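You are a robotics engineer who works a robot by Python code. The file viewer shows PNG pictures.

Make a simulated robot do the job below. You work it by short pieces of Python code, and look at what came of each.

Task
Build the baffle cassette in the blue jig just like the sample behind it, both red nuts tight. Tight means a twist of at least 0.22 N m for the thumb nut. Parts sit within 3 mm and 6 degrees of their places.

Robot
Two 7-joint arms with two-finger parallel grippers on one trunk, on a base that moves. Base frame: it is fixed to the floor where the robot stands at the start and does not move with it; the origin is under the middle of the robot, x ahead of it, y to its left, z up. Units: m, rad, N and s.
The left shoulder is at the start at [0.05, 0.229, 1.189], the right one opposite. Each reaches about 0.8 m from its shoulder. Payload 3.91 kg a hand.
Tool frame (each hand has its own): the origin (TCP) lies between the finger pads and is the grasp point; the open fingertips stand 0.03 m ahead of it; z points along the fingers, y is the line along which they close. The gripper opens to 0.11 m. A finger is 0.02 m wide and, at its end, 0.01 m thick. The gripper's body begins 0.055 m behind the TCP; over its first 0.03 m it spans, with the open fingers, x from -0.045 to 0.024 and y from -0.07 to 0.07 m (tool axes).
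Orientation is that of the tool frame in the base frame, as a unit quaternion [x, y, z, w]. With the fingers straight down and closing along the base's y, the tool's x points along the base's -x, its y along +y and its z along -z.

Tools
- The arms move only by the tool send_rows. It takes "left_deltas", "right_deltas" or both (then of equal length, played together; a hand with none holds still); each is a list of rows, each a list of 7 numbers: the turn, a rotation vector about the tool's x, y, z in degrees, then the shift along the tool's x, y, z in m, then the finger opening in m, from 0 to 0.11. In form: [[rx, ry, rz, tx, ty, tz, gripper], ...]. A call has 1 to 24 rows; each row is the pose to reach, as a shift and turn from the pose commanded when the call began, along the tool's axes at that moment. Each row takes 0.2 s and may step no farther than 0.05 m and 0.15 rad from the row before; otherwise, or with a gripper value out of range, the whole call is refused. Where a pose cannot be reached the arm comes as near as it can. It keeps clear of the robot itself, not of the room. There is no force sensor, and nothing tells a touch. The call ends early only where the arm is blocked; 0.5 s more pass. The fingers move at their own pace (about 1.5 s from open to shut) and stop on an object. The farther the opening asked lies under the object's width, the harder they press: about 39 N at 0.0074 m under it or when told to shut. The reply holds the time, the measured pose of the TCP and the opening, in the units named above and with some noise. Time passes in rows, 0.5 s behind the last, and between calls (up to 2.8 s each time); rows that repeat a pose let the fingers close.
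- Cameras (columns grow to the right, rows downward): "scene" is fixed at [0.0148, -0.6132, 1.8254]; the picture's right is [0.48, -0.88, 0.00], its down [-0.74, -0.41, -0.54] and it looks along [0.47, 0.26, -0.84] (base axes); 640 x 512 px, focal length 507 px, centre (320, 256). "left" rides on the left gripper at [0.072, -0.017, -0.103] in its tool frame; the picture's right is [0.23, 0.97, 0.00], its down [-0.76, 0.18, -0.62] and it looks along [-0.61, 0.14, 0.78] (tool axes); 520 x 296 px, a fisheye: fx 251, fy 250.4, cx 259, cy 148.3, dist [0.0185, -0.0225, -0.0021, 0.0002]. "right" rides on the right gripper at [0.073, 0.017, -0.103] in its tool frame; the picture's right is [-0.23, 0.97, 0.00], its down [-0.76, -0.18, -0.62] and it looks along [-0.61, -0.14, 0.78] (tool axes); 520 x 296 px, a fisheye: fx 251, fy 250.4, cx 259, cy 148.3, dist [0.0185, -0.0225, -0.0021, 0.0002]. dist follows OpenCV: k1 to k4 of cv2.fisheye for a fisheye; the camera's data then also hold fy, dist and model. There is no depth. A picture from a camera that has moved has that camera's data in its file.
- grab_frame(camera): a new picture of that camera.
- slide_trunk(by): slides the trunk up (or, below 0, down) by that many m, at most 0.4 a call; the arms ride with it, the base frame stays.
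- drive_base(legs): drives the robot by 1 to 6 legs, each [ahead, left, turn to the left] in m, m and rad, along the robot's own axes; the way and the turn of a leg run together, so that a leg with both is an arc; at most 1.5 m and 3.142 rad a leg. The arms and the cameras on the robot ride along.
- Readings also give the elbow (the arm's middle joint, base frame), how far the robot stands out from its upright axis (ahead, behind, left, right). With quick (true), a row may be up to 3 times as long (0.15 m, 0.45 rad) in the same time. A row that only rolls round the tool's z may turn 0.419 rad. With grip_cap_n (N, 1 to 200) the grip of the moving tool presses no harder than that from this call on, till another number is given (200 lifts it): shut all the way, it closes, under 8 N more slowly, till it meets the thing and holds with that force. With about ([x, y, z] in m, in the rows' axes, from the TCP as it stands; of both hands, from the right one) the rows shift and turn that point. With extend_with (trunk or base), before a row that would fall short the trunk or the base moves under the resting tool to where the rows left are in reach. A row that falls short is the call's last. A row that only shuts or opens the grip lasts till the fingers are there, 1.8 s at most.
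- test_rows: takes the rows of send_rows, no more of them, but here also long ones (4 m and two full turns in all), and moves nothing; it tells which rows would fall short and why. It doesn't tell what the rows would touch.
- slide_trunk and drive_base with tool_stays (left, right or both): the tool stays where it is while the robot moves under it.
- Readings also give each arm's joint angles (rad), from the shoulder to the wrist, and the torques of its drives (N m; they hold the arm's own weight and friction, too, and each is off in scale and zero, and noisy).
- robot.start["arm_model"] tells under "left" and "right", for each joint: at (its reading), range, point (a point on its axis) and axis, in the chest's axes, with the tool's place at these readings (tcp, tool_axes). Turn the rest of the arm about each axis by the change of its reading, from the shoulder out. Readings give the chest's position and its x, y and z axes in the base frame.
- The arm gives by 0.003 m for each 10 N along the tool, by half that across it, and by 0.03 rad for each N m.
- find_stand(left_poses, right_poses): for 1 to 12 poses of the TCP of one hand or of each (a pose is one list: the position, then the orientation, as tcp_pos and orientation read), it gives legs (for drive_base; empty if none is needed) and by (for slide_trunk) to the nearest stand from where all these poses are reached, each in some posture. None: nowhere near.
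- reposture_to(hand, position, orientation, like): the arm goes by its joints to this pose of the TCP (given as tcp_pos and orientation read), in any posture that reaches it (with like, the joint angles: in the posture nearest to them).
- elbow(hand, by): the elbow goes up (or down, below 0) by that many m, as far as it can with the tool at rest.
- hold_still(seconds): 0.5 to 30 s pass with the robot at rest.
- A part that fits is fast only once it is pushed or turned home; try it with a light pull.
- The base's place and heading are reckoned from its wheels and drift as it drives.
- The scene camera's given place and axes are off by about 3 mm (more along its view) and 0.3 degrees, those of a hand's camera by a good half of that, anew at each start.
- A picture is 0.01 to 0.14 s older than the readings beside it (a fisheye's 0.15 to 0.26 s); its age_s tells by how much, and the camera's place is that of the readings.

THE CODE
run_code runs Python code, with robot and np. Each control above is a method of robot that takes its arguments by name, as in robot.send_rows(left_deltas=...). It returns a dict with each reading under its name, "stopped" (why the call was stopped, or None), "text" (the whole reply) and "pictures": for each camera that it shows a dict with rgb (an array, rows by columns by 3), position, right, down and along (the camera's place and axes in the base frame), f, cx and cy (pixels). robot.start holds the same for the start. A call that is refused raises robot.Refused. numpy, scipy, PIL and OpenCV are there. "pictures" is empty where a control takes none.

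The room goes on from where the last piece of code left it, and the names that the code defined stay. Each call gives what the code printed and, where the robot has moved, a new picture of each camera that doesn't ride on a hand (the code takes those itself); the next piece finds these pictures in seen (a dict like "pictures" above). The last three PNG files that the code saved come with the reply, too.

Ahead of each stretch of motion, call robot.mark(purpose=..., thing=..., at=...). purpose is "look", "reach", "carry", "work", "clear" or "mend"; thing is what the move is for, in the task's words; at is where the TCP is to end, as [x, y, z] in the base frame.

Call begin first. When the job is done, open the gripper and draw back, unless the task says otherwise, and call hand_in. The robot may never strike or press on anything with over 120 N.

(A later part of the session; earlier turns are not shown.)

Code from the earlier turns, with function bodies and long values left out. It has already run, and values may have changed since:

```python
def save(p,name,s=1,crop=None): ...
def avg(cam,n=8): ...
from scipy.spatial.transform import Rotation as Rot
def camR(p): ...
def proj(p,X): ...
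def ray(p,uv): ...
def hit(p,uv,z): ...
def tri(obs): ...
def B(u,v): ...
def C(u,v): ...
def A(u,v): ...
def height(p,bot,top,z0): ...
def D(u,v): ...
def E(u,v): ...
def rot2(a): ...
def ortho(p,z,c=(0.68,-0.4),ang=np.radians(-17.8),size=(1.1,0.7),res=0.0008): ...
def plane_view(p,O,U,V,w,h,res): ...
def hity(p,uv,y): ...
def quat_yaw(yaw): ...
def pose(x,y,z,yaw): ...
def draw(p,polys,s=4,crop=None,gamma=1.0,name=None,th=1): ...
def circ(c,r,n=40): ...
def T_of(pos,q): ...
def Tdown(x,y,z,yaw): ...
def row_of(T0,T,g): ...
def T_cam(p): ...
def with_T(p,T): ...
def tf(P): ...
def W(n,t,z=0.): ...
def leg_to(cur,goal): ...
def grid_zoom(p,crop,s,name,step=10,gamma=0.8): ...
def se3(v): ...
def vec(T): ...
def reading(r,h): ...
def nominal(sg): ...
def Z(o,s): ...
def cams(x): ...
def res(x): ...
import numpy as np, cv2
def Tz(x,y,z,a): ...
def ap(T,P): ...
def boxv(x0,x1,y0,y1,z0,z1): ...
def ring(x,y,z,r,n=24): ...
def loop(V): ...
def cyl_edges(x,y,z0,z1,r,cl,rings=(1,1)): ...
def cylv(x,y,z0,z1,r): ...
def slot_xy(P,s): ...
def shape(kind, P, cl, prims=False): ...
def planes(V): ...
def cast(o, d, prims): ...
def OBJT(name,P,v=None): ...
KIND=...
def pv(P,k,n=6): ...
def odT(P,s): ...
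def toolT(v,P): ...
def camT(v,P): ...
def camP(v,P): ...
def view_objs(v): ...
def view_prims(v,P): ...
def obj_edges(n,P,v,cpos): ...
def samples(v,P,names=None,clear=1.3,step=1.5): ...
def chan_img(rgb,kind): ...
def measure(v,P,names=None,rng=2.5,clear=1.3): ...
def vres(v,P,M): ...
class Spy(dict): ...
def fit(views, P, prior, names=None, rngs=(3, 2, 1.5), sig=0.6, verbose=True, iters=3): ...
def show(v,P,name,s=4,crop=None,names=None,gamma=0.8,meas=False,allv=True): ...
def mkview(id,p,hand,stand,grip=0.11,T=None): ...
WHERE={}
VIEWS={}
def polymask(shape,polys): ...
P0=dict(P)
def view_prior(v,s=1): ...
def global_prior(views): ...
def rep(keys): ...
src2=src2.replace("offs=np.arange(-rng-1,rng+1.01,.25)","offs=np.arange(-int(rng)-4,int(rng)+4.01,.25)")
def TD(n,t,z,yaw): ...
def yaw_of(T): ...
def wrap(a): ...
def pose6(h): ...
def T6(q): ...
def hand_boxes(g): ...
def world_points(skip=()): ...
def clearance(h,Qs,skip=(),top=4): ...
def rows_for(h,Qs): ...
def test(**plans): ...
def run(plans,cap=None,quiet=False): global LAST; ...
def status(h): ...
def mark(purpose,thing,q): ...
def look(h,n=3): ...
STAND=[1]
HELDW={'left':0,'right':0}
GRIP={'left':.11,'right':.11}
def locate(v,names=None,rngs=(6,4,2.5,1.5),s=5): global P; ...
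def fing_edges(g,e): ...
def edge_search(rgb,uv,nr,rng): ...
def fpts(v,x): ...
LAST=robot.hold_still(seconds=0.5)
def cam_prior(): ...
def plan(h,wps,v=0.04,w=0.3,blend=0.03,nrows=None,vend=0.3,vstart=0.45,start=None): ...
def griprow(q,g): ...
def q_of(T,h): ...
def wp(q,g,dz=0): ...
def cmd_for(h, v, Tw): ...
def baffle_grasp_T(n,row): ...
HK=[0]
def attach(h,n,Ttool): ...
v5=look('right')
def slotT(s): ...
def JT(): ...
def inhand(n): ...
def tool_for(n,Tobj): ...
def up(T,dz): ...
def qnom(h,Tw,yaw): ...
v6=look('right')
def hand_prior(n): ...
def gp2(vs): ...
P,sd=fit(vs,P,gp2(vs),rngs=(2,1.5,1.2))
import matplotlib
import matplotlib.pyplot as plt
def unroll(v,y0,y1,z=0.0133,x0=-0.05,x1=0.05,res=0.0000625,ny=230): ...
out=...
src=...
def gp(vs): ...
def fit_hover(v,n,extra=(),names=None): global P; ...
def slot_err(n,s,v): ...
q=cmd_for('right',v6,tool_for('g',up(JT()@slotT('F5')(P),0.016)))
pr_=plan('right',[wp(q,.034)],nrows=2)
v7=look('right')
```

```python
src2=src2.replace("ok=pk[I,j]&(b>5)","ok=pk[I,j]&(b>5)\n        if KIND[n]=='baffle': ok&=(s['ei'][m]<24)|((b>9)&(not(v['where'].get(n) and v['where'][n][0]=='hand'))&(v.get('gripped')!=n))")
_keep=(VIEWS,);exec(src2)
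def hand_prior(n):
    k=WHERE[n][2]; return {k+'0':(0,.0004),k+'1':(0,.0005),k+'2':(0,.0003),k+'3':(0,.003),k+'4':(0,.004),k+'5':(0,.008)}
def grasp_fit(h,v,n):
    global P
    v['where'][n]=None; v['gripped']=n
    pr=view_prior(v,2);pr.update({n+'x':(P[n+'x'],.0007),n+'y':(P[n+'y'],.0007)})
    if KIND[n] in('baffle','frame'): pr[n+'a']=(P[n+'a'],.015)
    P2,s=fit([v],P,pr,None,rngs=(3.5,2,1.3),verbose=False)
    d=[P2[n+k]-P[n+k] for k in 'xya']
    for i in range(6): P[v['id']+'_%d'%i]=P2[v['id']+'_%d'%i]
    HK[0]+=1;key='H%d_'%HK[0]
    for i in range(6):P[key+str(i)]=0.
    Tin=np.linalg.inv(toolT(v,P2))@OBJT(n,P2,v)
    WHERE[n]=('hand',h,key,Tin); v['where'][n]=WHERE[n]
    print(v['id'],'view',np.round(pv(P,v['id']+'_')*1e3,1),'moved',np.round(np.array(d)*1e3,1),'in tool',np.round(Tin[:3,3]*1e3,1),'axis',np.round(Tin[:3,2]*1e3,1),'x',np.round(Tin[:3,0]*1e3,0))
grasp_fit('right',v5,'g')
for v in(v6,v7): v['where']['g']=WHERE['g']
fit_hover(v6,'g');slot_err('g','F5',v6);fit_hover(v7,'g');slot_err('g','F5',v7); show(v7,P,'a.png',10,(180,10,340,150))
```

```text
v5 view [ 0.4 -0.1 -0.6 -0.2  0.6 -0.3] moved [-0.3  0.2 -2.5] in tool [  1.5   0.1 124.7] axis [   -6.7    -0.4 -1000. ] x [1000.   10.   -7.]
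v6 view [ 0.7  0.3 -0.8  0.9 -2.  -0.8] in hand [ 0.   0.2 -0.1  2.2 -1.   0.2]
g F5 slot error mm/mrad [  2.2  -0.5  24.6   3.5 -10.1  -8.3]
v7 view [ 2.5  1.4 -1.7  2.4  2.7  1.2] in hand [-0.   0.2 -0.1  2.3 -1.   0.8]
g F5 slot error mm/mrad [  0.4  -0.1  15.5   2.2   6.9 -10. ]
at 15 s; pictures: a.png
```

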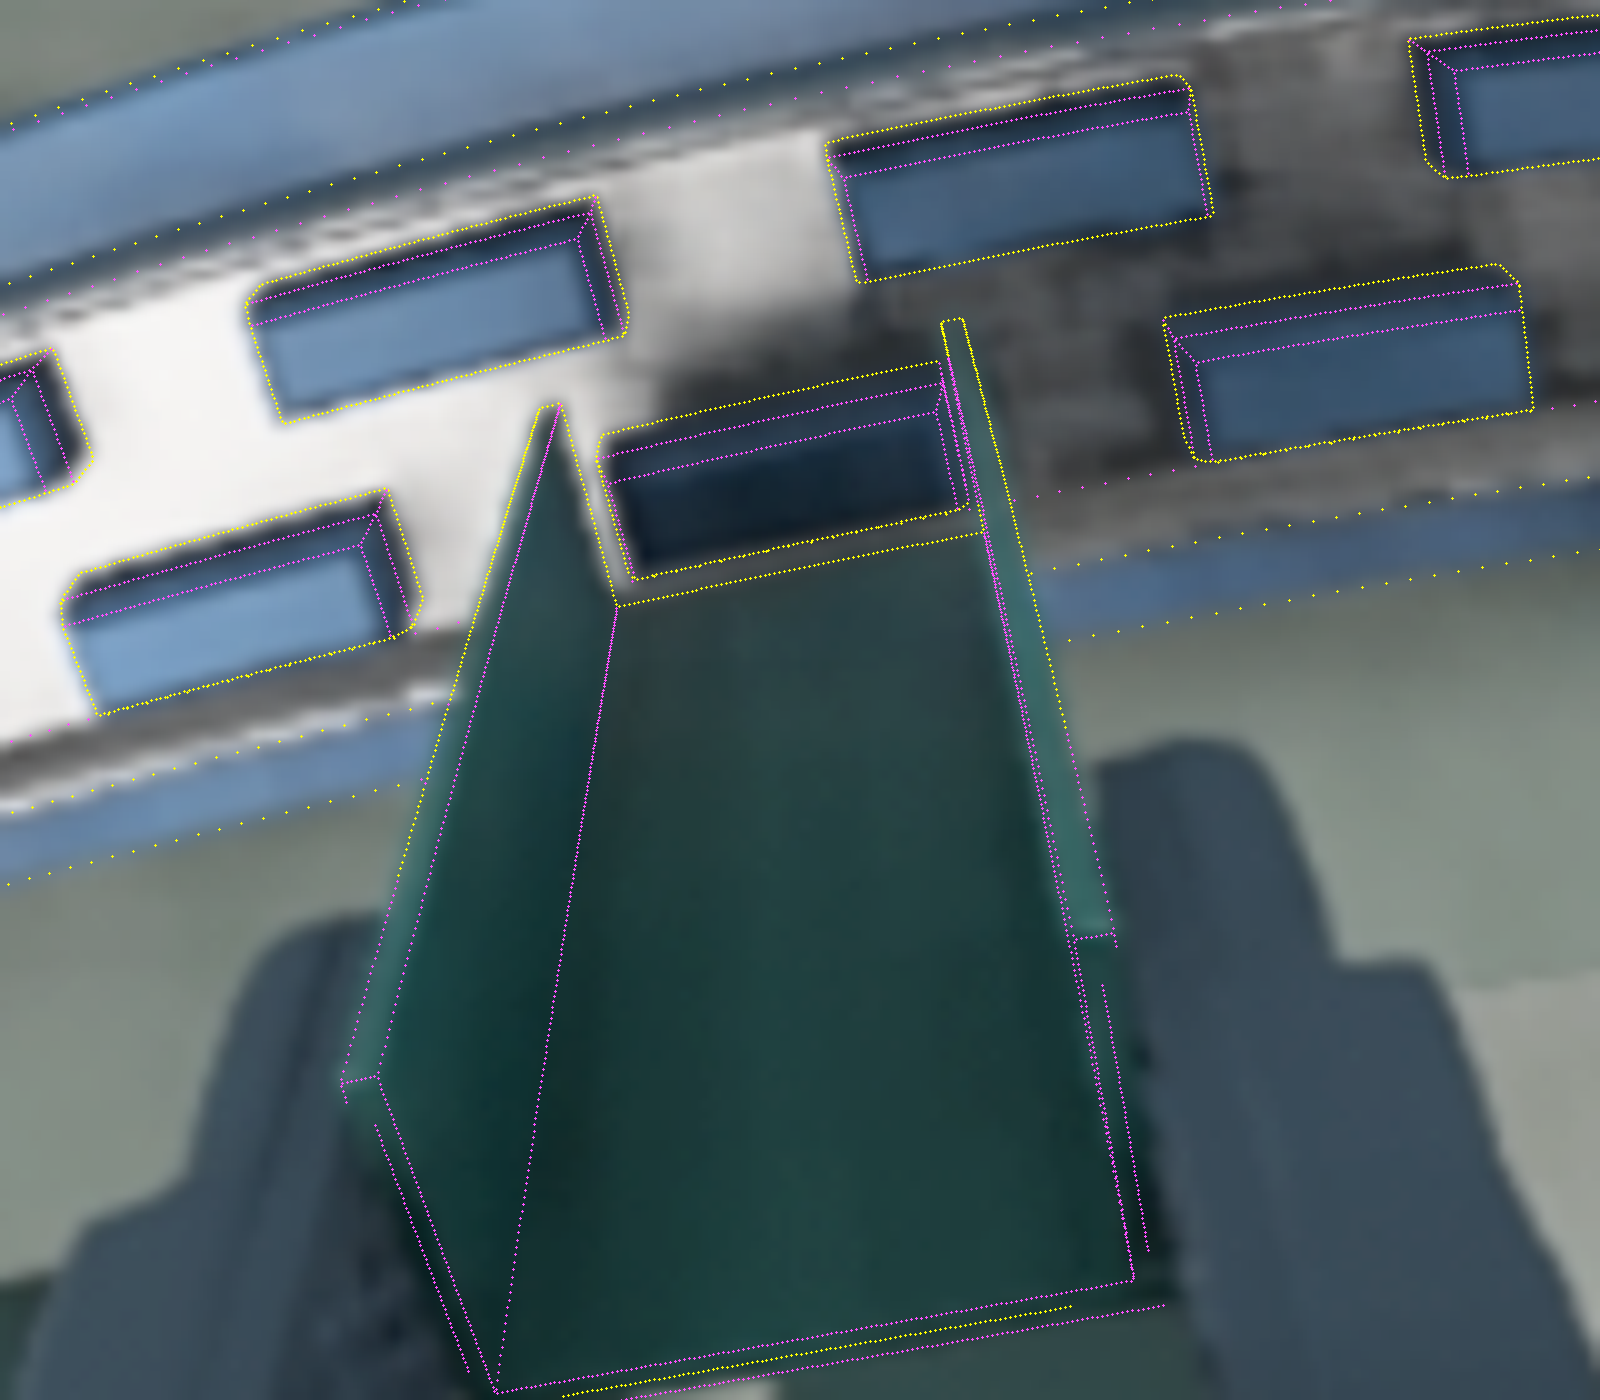

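```python
def insert_q(h,n,s,v,dz,keep_tilt=True,Tt=None):
    # move so that the part's foot goes to the slot; orientation kept or set
    To=OBJT(n,P,v); Tt=up(JT()@slotT(s)(P) if Tt is None else Tt,dz)
    if keep_tilt: Tt[:3,:3]=To[:3,:3]
    return cmd_for(h,v,Tt@np.linalg.inv(inhand(n)))
q=insert_q('right','g','F5',v7,-0.0003);print(q-pose6('right'))
pr_=plan('right',[wp(q,.034)],v=0.01)
run(dict(right=pr_))
v8=look('right');fit_hover(v8,'g');slot_err('g','F5',v8); show(v8,P,'a.png',10,(180,10,340,150))
```

```text
[-0.0004  0.0001 -0.0158  0.      0.      0.    ]
right t=15.5 cmd [ 0.6167 -0.2697  0.9556 -3.1393 -0.0019  0.02  ] err mm [-2.2 -1.   3.7] mrad(F) [-0. -6.  3.] grip 0.0396 q [1.222, 0.784, -1.332, 2.164, -1.768, 1.702, 1.332] tau [8.98, 0.57, 3.36, 0.93, -0.28, -0.24, 0.0] elb [ 0.528 -0.554  1.115] chest z 1.1901
v8 view [2.7 1.  0.9 1.3 0.1 1. ] in hand [ 0.1  0.2 -0.   0.4  0.6  0.9]
g F5 slot error mm/mrad [-0.   0.3  0.3  0.3  6.6 -9.5]
at 15 s; pictures: scene, a.png
```

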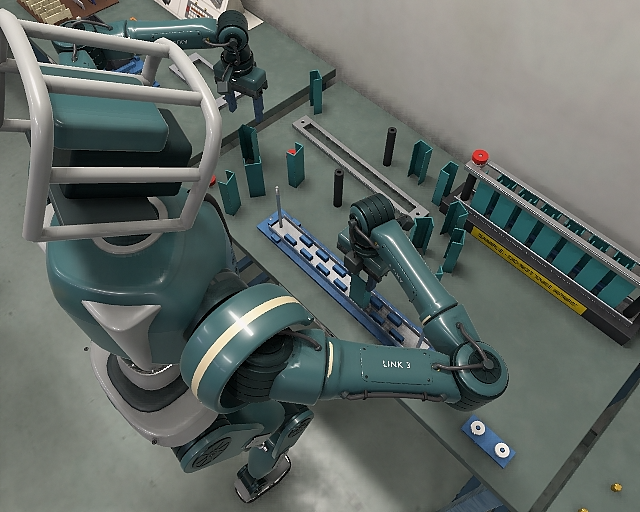

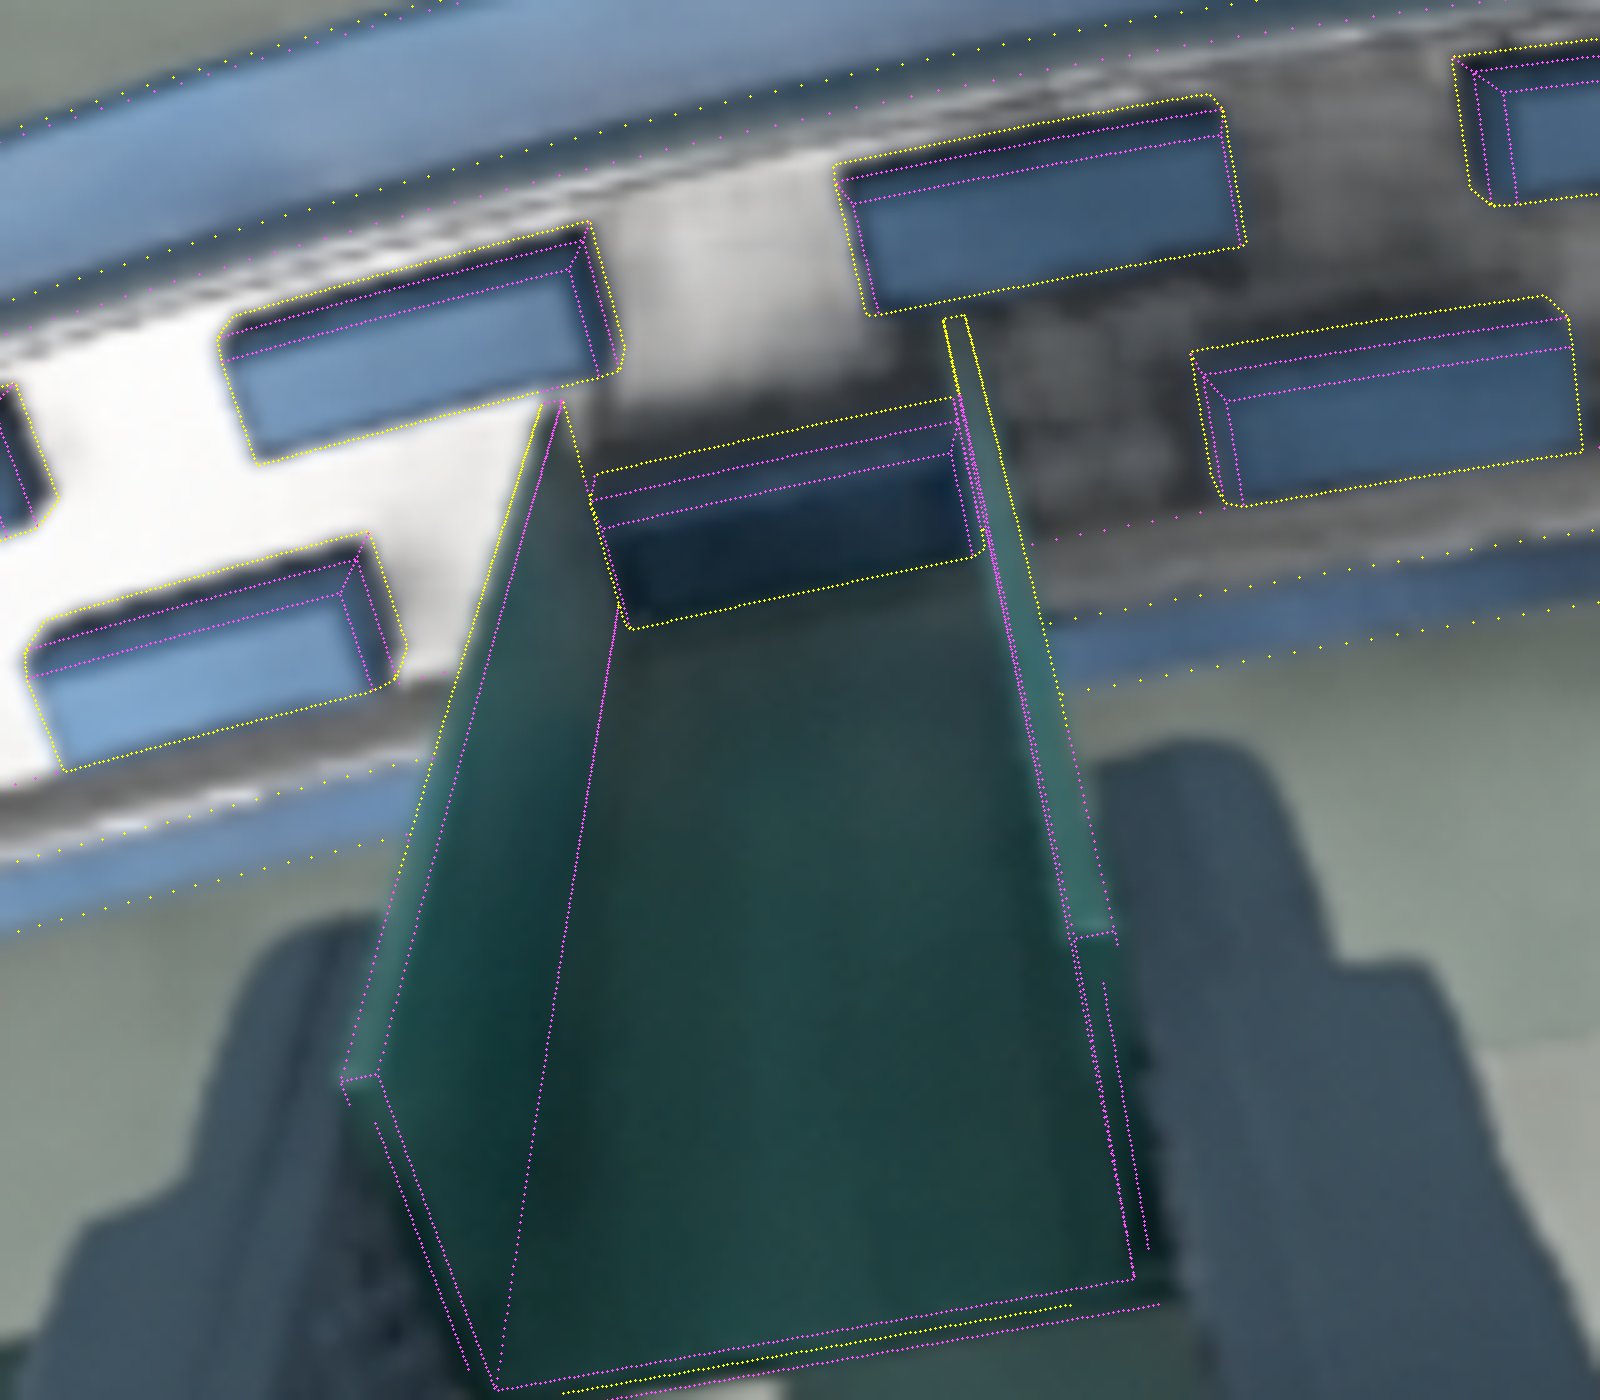

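```python
src4=r'''
JK=[0];PLACED={}
def settle(Q,f=0.06):
    Q=np.array(Q); prev=Q[-2] if len(Q)>1 else Q[-1]; a=Q[-1].copy(); a[:6]=Q[-1,:6]+(prev-Q[-1])[:6]*f; return np.r_[Q[:-1],[a],Q[-1:]]
def seat(n,nomf,label=None):
    JK[0]+=1;key='G%d_'%JK[0]
    for i in range(6):P[key+str(i)]=0.
    h=WHERE[n][1];HELDW[h]=0;WHERE[n]=('jig',key,nomf);PLACED[n]=label
def minclear(h,Q,ignore=()):
    c=[x for x in clearance(h,Q,top=30) if (x[0],x[1]) not in ignore and x[1] not in ignore]; return [(a,b,float(d),i) for a,b,d,i in c[:3]]
def reach_ok(h,Qs):
    Qs=Qs if len(Qs)<=24 else Qs[np.linspace(0,len(Qs)-1,24).astype(int)]
    t=robot.test_rows(**{h+'_deltas':rows_for(h,Qs)})['text']
    if 'every row is in reach' not in t: raise RuntimeError(t)
def pick_yaw(h,n,row):
    c=-np.pi if h=='right' else np.pi
    return c+wrap(P[n+'a']+(np.pi if row=='F' else 0)-c)
def to_pick(h,n,row,release=None,yaw=None,via=(),go=True,zmid=1.025,opening=.06):
    yaw=pick_yaw(h,n,row) if yaw is None else yaw
    q=qnom(h,up(baffle_grasp_T(n,row),.05),yaw);q0=np.r_[pose6(h),GRIP[h]];pre=np.zeros((0,7));ws=[]
    if release:
        pre=griprow(q0,release);q0=pre[-1];ws=[(q0[0],q0[1],max(zmid,q0[2]+.06),q0[3],release,q0[4],q0[5])]
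    ws+=list(via)+[(q[0],q[1],zmid,q[3],opening),wp(q,opening)]
    Q=settle(plan(h,ws,start=q0,blend=.03))
    last=list(PLACED)[-1:] if release else []
    print('to',n,len(Q),'rows',minclear(h,Q,[('finger',x) for x in last]));reach_ok(h,Q)
    if not go: return Q
    if release:
        mark('clear','baffle',Q[2]);run({h:pre},quiet=True)
    mark('reach','baffle',q);run({h:Q})
    return look_pick(h,n)
def look_pick(h,n,v=None):
    global P
    v=v or look(h);pr=view_prior(v,3);pr.update({n+'x':(P[n+'x'],.0015),n+'y':(P[n+'y'],.0015)})
    if KIND[n] in('baffle','frame'): pr[n+'a']=(P[n+'a'],.04)
    old=dict(P);P,s=fit([v],P,pr,None,rngs=(6,4,2.5,1.3),verbose=False)
    r=vres(v,P,measure(v,P,[n],1.3))
    print(v['id'],'view',np.round(pv(P,v['id']+'_')*1e3,1),n,'moved',np.round(np.array([P[n+k]-old[n+k] for k in 'xya'])*1e3,1),'pts',len(r),'med %.2f'%np.median(abs(r)))
    assert len(r)>40 and np.median(abs(r))<.35
    return v
def grasp(h,n,row,v):
    q=cmd_for(h,v,baffle_grasp_T(n,row));q[4:6]=np.clip(q[4:6]*.5,-.006,.006);g=GRIP[h];q0=pose6(h)
    assert np.linalg.norm((q-q0)[:2])<.009 and abs(q[3]-q0[3])<.12,q-q0
    Q=plan(h,[wp(q,g,.03),wp(q,g)],v=.025,blend=.012);print('grasp',np.round((q-q0)*1e3,1),minclear(h,Q));reach_ok(h,Q)
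    mark('reach','baffle',q);run({h:np.r_[Q,griprow(Q,.034)]})
    w=LAST[h+'_gripper_width'];assert .038<w<.0408,w
    v=look(h);grasp_fit(h,v,n);HELDW[h]=.0396;return v
FF={}
def carry(h,n,s,lift=.055,via=(),go=True,back=.05,zapp=.042,hover=.019):
    yaw=-np.pi if h=='right' else np.pi;g=GRIP[h];q0=pose6(h)
    Tt=tool_for(n,up(JT()@slotT(s)(P),hover));q=qnom(h,Tt,yaw)+FF.get((h,STAND[0]),0)
    zc=q[2]-hover+zapp;z1=q0[2]+lift
    ws=[(q0[0],q0[1],z1,q0[3],g)]+[(a,b,c,q0[3]+(q[3]-q0[3])*f,g) for a,b,c,f in via]
    if back: ws+=[(q[0]+back,q[1],max(zc,z1 if not via else zc),q[3],g,q[4],q[5])]
    ws+=[(q[0],q[1],zc if back else max(zc,ws[-1][2]),q[3],g,q[4],q[5]),wp(q,g)]
    Q=settle(plan(h,ws,blend=.02));c=minclear(h,Q,('blocks','chan','plate'));print('carry',n,s,len(Q),'rows',c);reach_ok(h,Q)
    if not go: return Q
    assert c[0][2]>3.5
    mark('carry','baffle',q);run({h:Q})
    v=look(h);fit_hover(v,n);slot_err(n,s,v)
    FF[(h,STAND[0])]=(cmd_for(h,v,Tt)-qnom(h,Tt,yaw))*[1,1,1,.5,.6,.6]
    return v
def insert(h,n,s,v):
    e=vec(np.linalg.inv(JT()@slotT(s)(P))@OBJT(n,P,v));g=GRIP[h]
    assert np.linalg.norm(e[:2])<.0045 and e[2]>.014 and np.linalg.norm(e[3:])<.045,e
    To=OBJT(n,P,v);Tt=JT()@slotT(s)(P);Tt[:3,:3]=Tt[:3,:3]@Rot.from_rotvec(e[3:]*.3).as_matrix()
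    q=cmd_for(h,v,Tt@np.linalg.inv(inhand(n)))
    hz=max(.0155,e[2]-.004)
    Q=np.array([np.r_[q+[0,0,dz,0,0,0],g] for dz in(hz,hz-.0025,.007,.002,0)])
    reach_ok(h,Q);t0=LAST[h+'_joint torques'];mark('carry','baffle',q);run({h:Q})
    v=look(h);fit_hover(v,n);e=slot_err(n,s,v)
    assert abs(e[2])<1.5 and np.hypot(e[0],e[1])<1.8 and abs(pv(P,WHERE[n][2])[2])<.001,e
    return v
def put(h,n,s):
    seat(n,slotT(s),s)
'''
exec(src4)
put('right','g','F5')
FF[('right',1)]=np.array([-.0008,.0006,0,0,-.001,.008])
Q=to_pick('right','f','F',release=.047,go=False); print(Q)
```

```text
to f 10 rows [('finger', 'f', 28.0, 9), ('body', 'g', 64.4, 0), ('finger', 'h', 66.9, 9)]
[[ 0.6167 -0.2697  0.9719 -3.1393 -0.0019  0.02    0.047 ]
 [ 0.6182 -0.2685  1.0081 -3.137  -0.0019  0.0198  0.047 ]
 [ 0.6407 -0.2501  1.025  -3.1008 -0.0016  0.0167  0.06  ]
 [ 0.6689 -0.2272  1.025  -3.0557 -0.0012  0.0129  0.06  ]
 [ 0.6971 -0.2042  1.025  -3.0106 -0.0009  0.0091  0.06  ]
 [ 0.7252 -0.1812  1.025  -2.9654 -0.0005  0.0052  0.06  ]
 [ 0.7533 -0.1584  1.0232 -2.9205 -0.0001  0.0014  0.06  ]
 [ 0.7637 -0.1499  1.005  -2.9038  0.      0.      0.06  ]
 [ 0.7637 -0.1499  0.9947 -2.9038  0.      0.      0.06  ]
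 [ 0.7637 -0.1499  0.9941 -2.9038  0.      0.      0.06  ]]
at 15 s; pictures: scene
```

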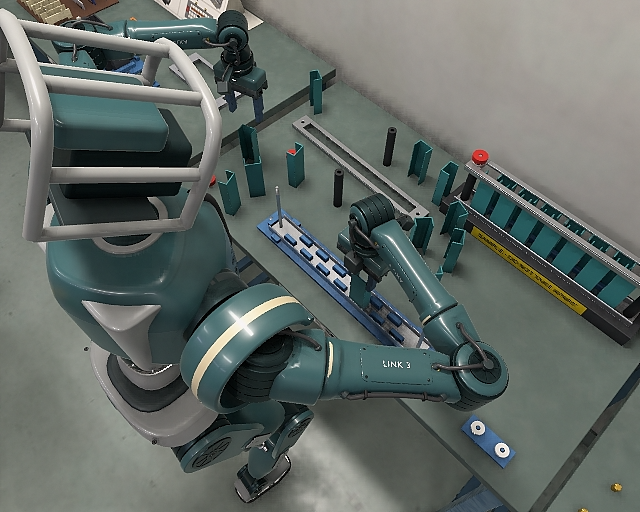

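```python
src4=src4.replace("mark('clear','baffle',Q[2])","mark('clear','baffle',q0)");_k=(JK,PLACED,FF);exec(src4);JK,PLACED,FF=_k
v=to_pick('right','f','F',release=.047)
show(v,P,'a.png',3)
```

```text
to f 10 rows [('finger', 'f', 28.0, 9), ('body', 'g', 64.4, 0), ('finger', 'h', 66.9, 9)]
right t=18.5 cmd [ 0.7637 -0.1499  0.9941 -2.9038  0.      0.    ] err mm [-0.5 -0.4  0.2] mrad(F) [-1. -2.  1.] grip 0.0598 q [1.45, 0.251, -1.41, 1.384, -1.714, 1.679, 0.873] tau [15.48, 0.07, 5.55, 1.34, -0.12, -0.1, -0.01] elb [ 0.615 -0.409  1.154] chest z 1.1884
v9 view [-0.   2.7  0.1  0.6  0.7  0.8] f moved [ 0.6 -0.  -2.7] pts 74 med 0.23
at 18 s; pictures: scene, a.png
```

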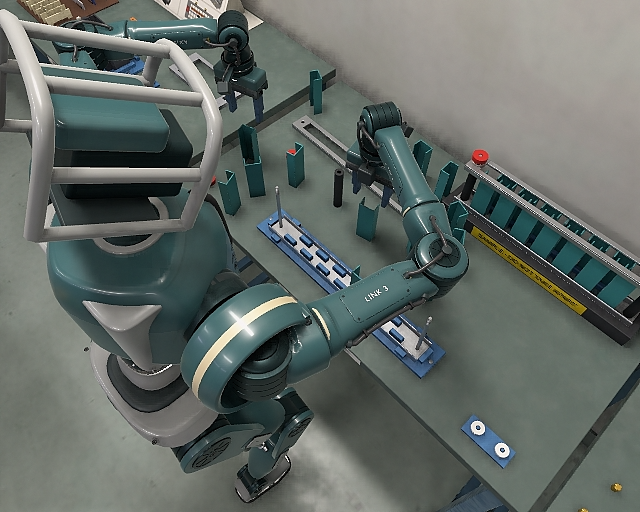

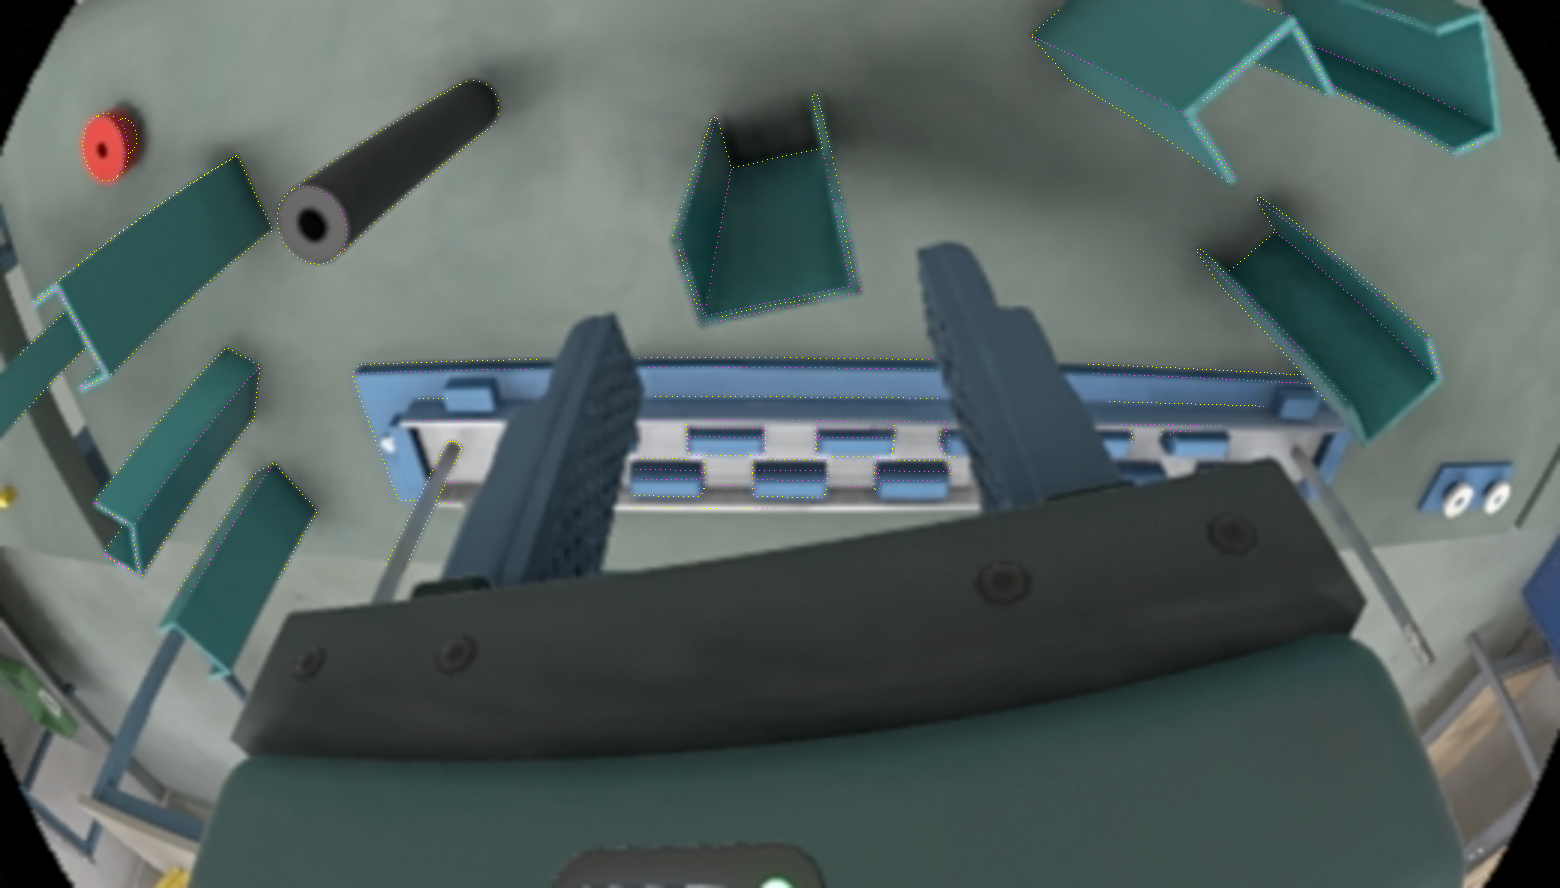

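```python
v=grasp('right','f','F',v)
v=carry('right','f','F6')
show(v,P,'a.png',6,(130,0,390,170))
```

```text
grasp [  0.8   1.2 -50.6  -2.7   0.3   1.2] [('finger', 'f', 9.2, 3), ('finger', 's1', 57.0, 3), ('finger', 'h', 57.6, 3)]
right t=20.6 cmd [ 0.7645 -0.1487  0.9435 -2.9065  0.0003  0.0012] err mm [-1.6  0.2  0.3] mrad(F) [-0. -1.  4.] grip 0.0398 q [1.374, 0.248, -1.457, 1.363, -1.773, 1.593, 0.86] tau [15.67, -0.54, 5.4, 1.43, 0.02, -0.02, -0.01] elb [ 0.607 -0.407  1.131] chest z 1.1884
v10 view [ 0.4  2.7  0.1 -0.   0.   1.5] moved [ 0.1 -0.6 -3.1] in tool [  0.1   0.2 124.6] axis [    1.3     0.7 -1000. ] x [1000.    5.    1.]
carry f F6 11 rows [('finger', 'g', 5.0, 10), ('held', 'g', 14.4, 7), ('held', 'i', 34.2, 6)]
right t=23.1 cmd [ 0.6164 -0.3256  0.9763 -3.1335 -0.0017  0.0067] err mm [-1.7 -0.5 -1.1] mrad(F) [ 1. -3.  4.] grip 0.0398 q [1.302, 0.988, -1.351, 2.215, -1.688, 1.658, 1.194] tau [10.45, 0.74, 5.14, 1.17, -0.02, 0.02, 0.05] elb [ 0.491 -0.595  1.144] chest z 1.1884
v11 view [ 2.2  0.6  0.8  2.6 -1.   0. ] in hand [ 0.   0.1  0.   0.6  3.3 -1. ]
f F6 slot error mm/mrad [-0.4  0.2 17.8  2.7  3.9  3.4]
at 23 s; pictures: scene, a.png
```

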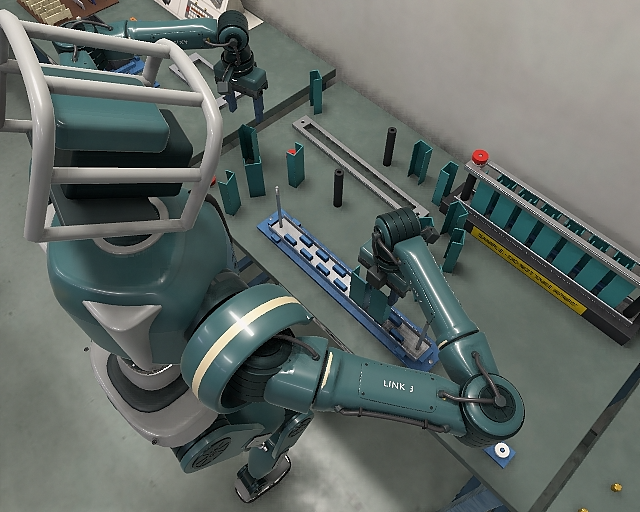

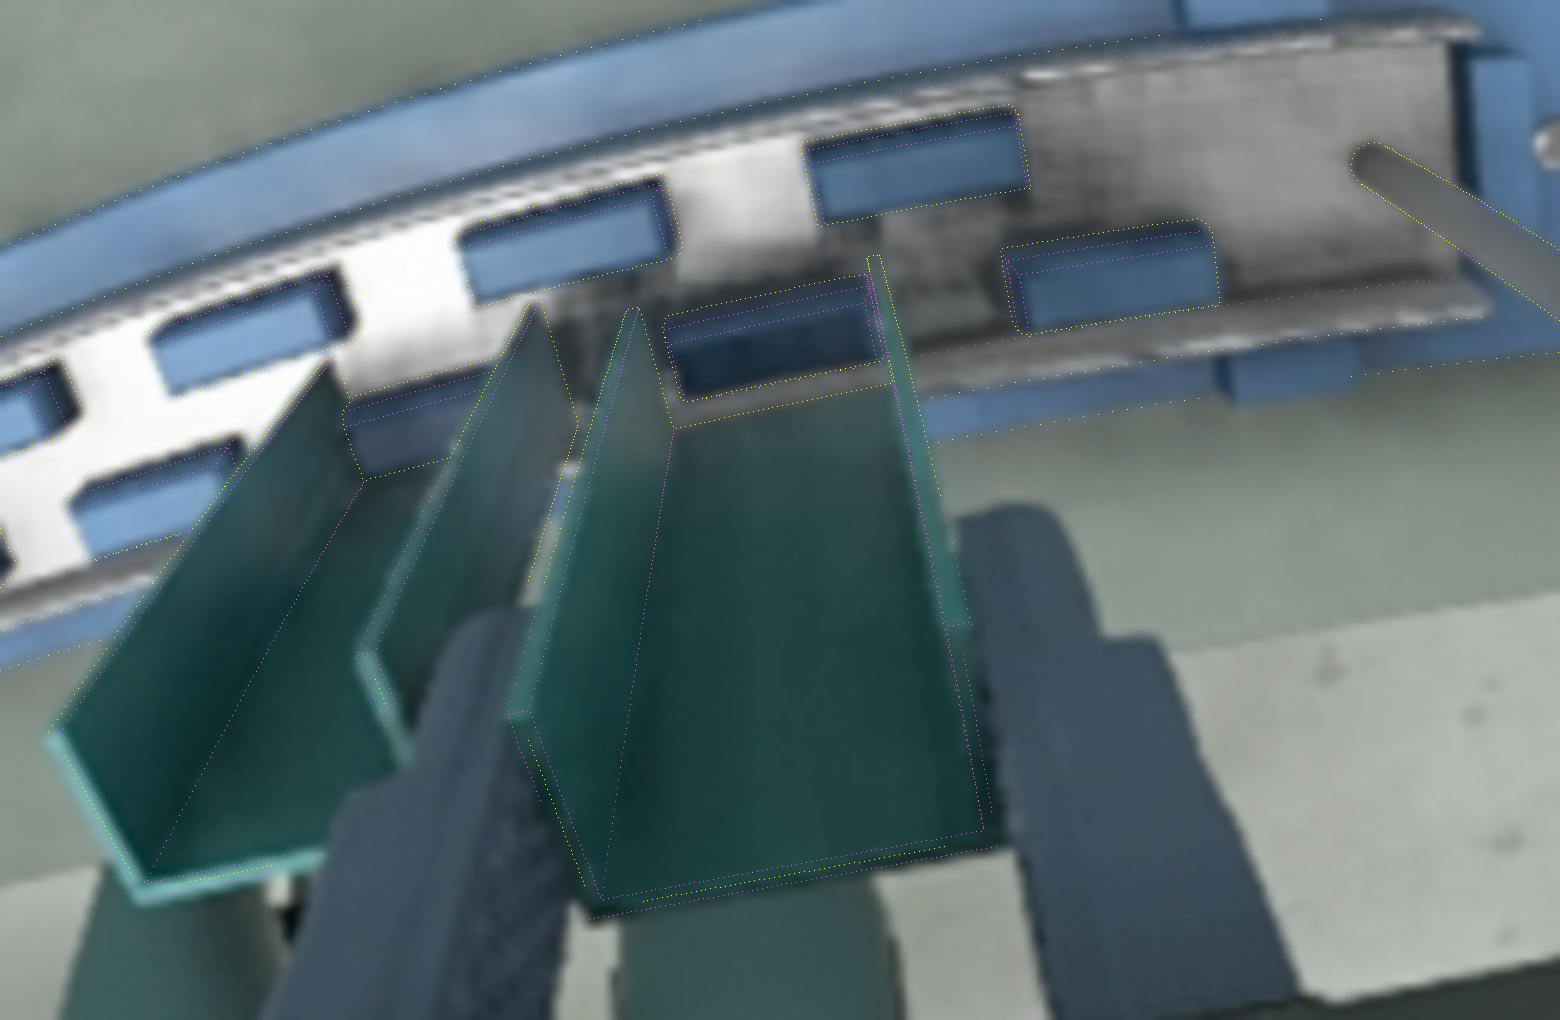

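```python
v=insert('right','f','F6',v); im1=show(v,P,'a.png',5,(130,0,390,170))
put('right','f','F6'); GZ=0.008
v=to_pick('right','i','F',release=.046)
show(v,P,'b.png',3)
```

```text
right t=24.4 cmd [ 0.6164 -0.3256  0.9585 -3.1359 -0.0036  0.004 ] err mm [-0.5 -0.9  0. ] mrad(F) [ 1. -0. -2.] grip 0.0398 q [1.267, 0.986, -1.374, 2.208, -1.735, 1.627, 1.196] tau [10.03, 0.91, 5.04, 1.21, 0.02, -0.01, 0.0] elb [ 0.487 -0.597  1.138] chest z 1.1884
v12 view [ 1.7  0.6 -0.3  3.   0.6  1. ] in hand [-0.   0.  -0.  -0.4 -0.6  0.1]
f F6 slot error mm/mrad [-0.4 -0.   1.3  1.2  5.4 -6.7]
to i 10 rows [('finger', 'g', 1.8, 0), ('finger', 'i', 29.9, 9), ('body', 'studs', 50.2, 0)]
right t=27.2 cmd [ 0.7349 -0.3553  0.9961 -2.2824  0.      0.    ] err mm [-1.3  0.  -0.2] mrad(F) [-6. -2.  0.] grip 0.0599 q [1.391, 0.846, -1.337, 1.74, -1.676, 1.691, 0.009] tau [13.27, 0.97, 5.58, 1.22, -0.1, -0.1, 0.04] elb [ 0.526 -0.569  1.155] chest z 1.1883
v13 view [ 0.4  2.1 -1.4  3.9  2.5 -0.6] i moved [0.7 0.  0.6] pts 141 med 0.17
at 27 s; pictures: scene, a.png, b.png
```

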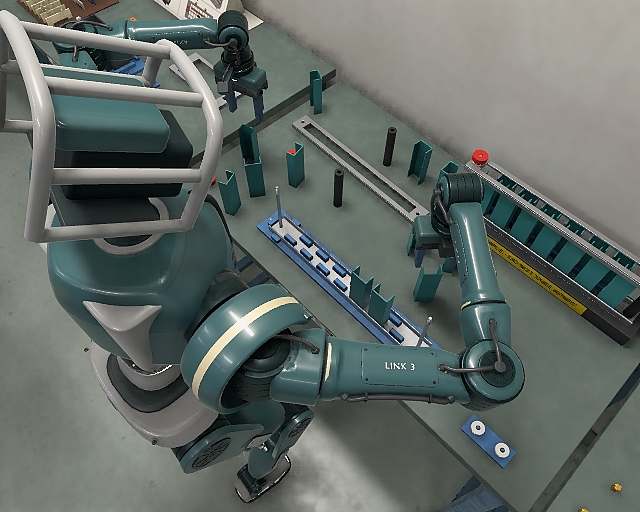

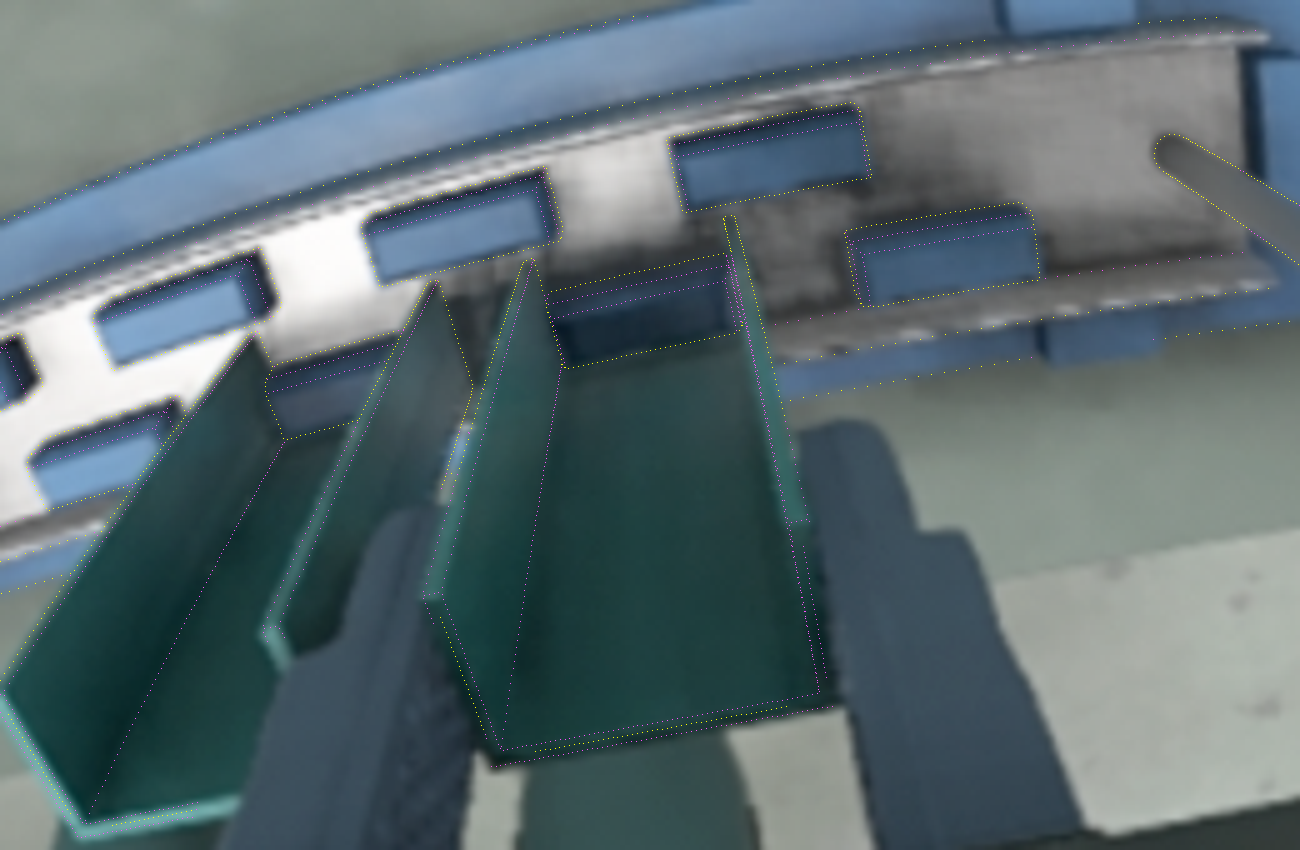

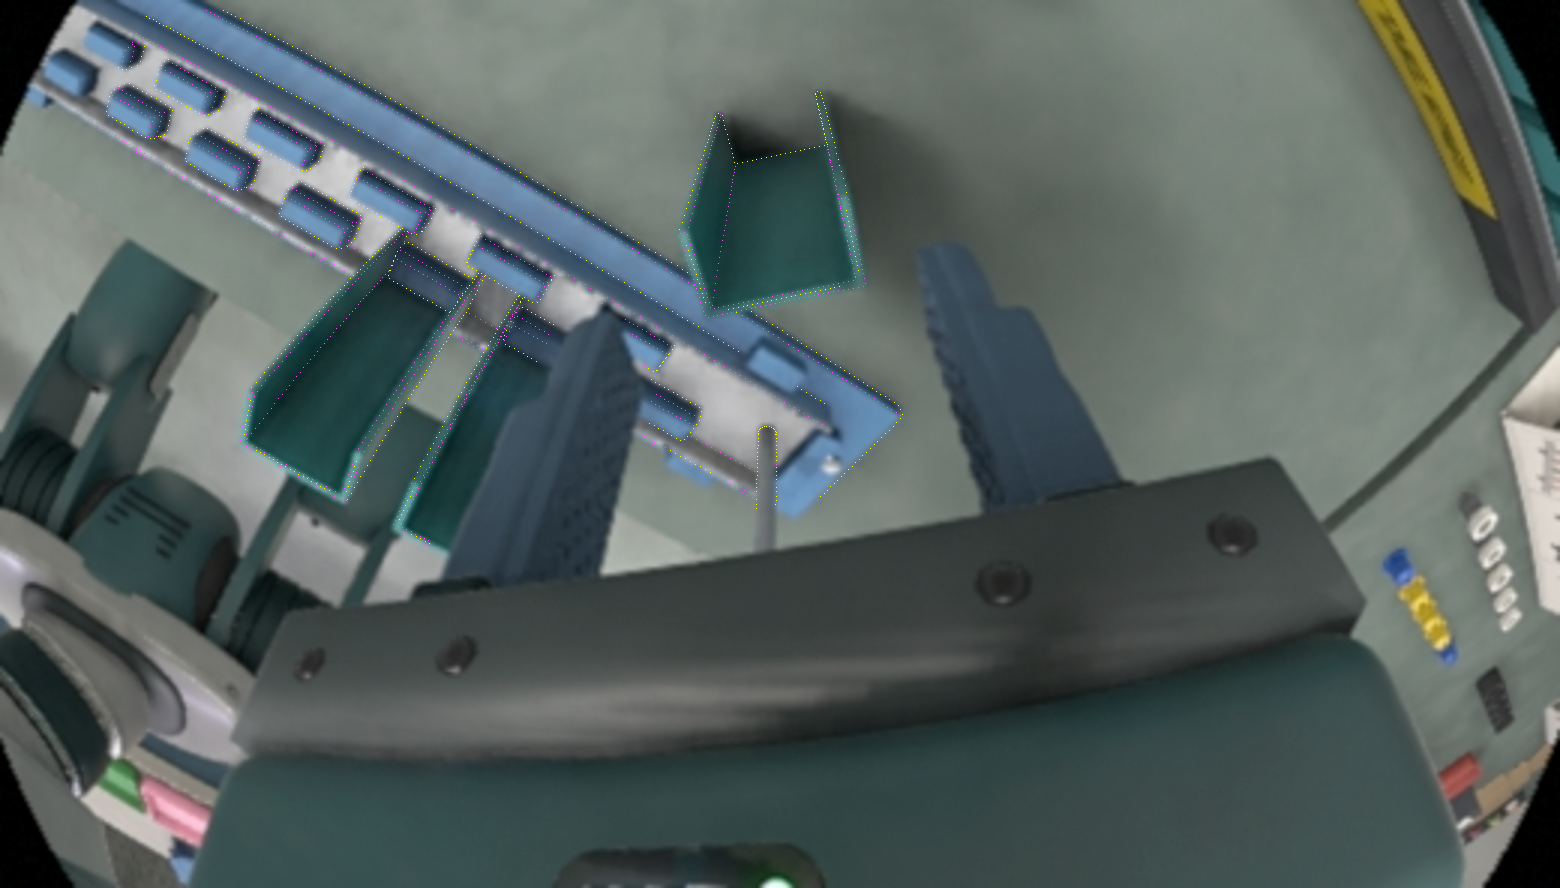

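```python
v=grasp('right','i','F',v)
v=carry('right','i','F7')
show(v,P,'a.png',6,(130,0,390,170))
```

```text
grasp [  0.8   0.2 -51.7  -0.7   0.8   0. ] [('finger', 'i', 10.2, 1), ('body', 'f', 52.4, 3), ('finger', 'j', 53.2, 3)]
right t=29.3 cmd [ 0.7357 -0.355   0.9444 -2.2831  0.0008  0.    ] err mm [-0.8  0.1  0.2] mrad(F) [-7. -2.  1.] grip 0.04 q [1.302, 0.841, -1.377, 1.719, -1.752, 1.592, -0.003] tau [13.23, 0.87, 5.61, 1.31, 0.0, -0.05, 0.02] elb [ 0.524 -0.569  1.133] chest z 1.1883
v14 view [ 0.6  1.  -0.2 -0.5  4.7 -0.1] moved [ 0.2  0.  -1.5] in tool [ -0.1  -0.3 125.8] axis [    0.9     5.6 -1000. ] x [1000.    2.    1.]
carry i F7 11 rows [('finger', 'f', 5.0, 10), ('finger', 'studs', 9.7, 9), ('held', 'f', 15.9, 10)]
right t=31.8 cmd [ 0.6167 -0.3812  0.9786 -3.1376 -0.0074 -0.0004] err mm [-1.8  0.6  0.6] mrad(F) [-2. -3. -1.] grip 0.0395 q [1.281, 1.164, -1.323, 2.22, -1.679, 1.63, 1.03] tau [9.12, 0.81, 4.87, 0.55, -0.14, -0.01, 0.03] elb [ 0.446 -0.626  1.155] chest z 1.1886
v15 view [ 0.6  1.3  0.6  1.4 -2.3 -0.6] in hand [ 0.1  0.2  0.1  0.4  4.8 -0.9]
i F7 slot error mm/mrad [ 0.1  0.2 20.2 -0.9 -5.8  0.8]
at 32 s; pictures: scene, a.png
```

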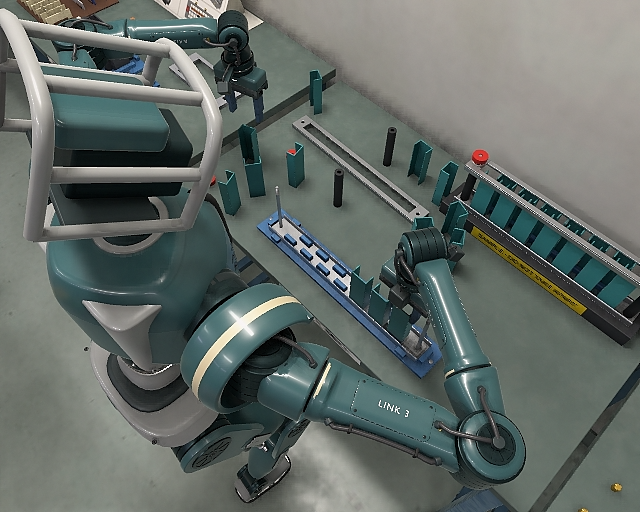

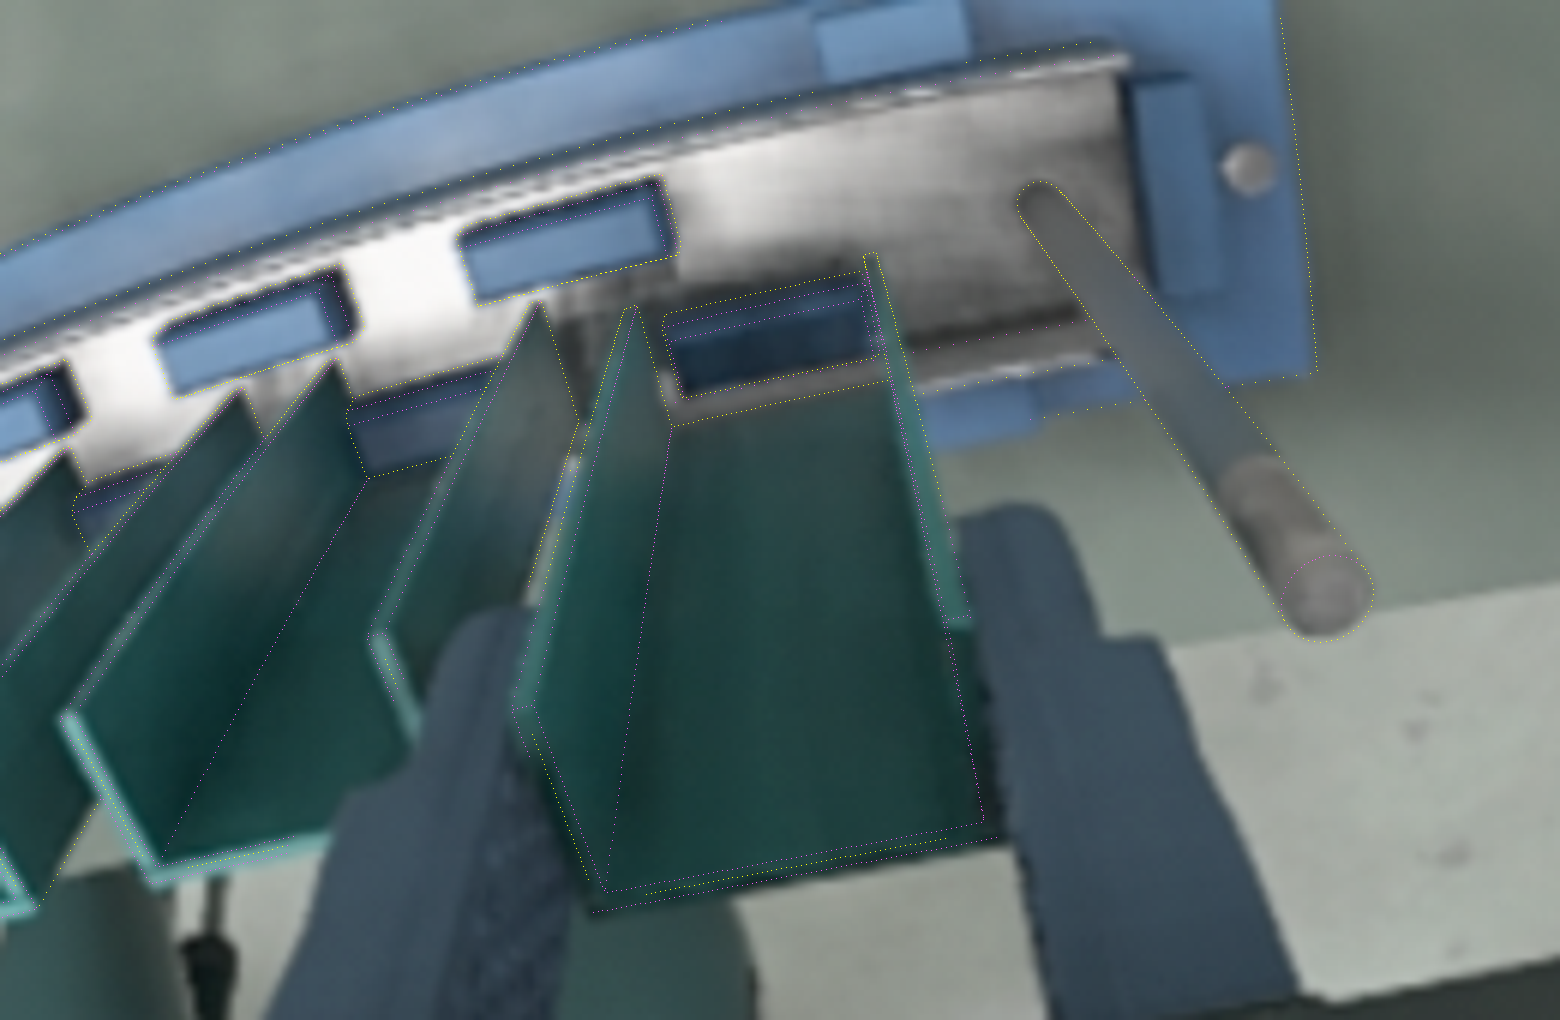

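```python
v=insert('right','i','F7',v); im1=show(v,P,'a.png',5,(130,0,390,170))
put('right','i','F7')
v=to_pick('right','h','B',release=.046)
show(v,P,'b.png',3)
```

```text
right t=33.2 cmd [ 0.6171 -0.3815  0.9584 -3.1382 -0.0068  0.0037] err mm [-1.9 -0.2 -0. ] mrad(F) [ 3. -2.  2.] grip 0.0395 q [1.239, 1.164, -1.346, 2.204, -1.723, 1.588, 1.018] tau [8.97, 1.81, 4.9, 0.9, 0.15, -0.09, -0.01] elb [ 0.441 -0.628  1.148] chest z 1.1886
v16 view [ 2.1  0.4 -0.2  0.9 -1.4 -0.8] in hand [ 0.   0.2 -0.   0.5  0.9 -0.6]
i F7 slot error mm/mrad [-0.2  0.7  0.4  2.9  3.8  1. ]
to h 11 rows [('finger', 'f', 2.1, 0), ('finger', 'studs', 6.2, 0), ('finger', 'h', 29.9, 10)]
right t=36.2 cmd [ 0.8154 -0.2648  0.9961 -2.2857  0.      0.    ] err mm [-0.9  1.2  1.2] mrad(F) [-2. -1. -2.] grip 0.0593 q [1.445, 0.452, -1.372, 1.29, -1.723, 1.677, -0.038] tau [15.99, 0.3, 5.21, 1.41, -0.06, -0.13, 0.05] elb [ 0.595 -0.468  1.16 ] chest z 1.1891
v17 view [-0.5  1.4  0.5  0.6 -0.2  2.8] h moved [  0.5  -0.2 -10.4] pts 139 med 0.14
at 36 s; pictures: scene, a.png, b.png
```

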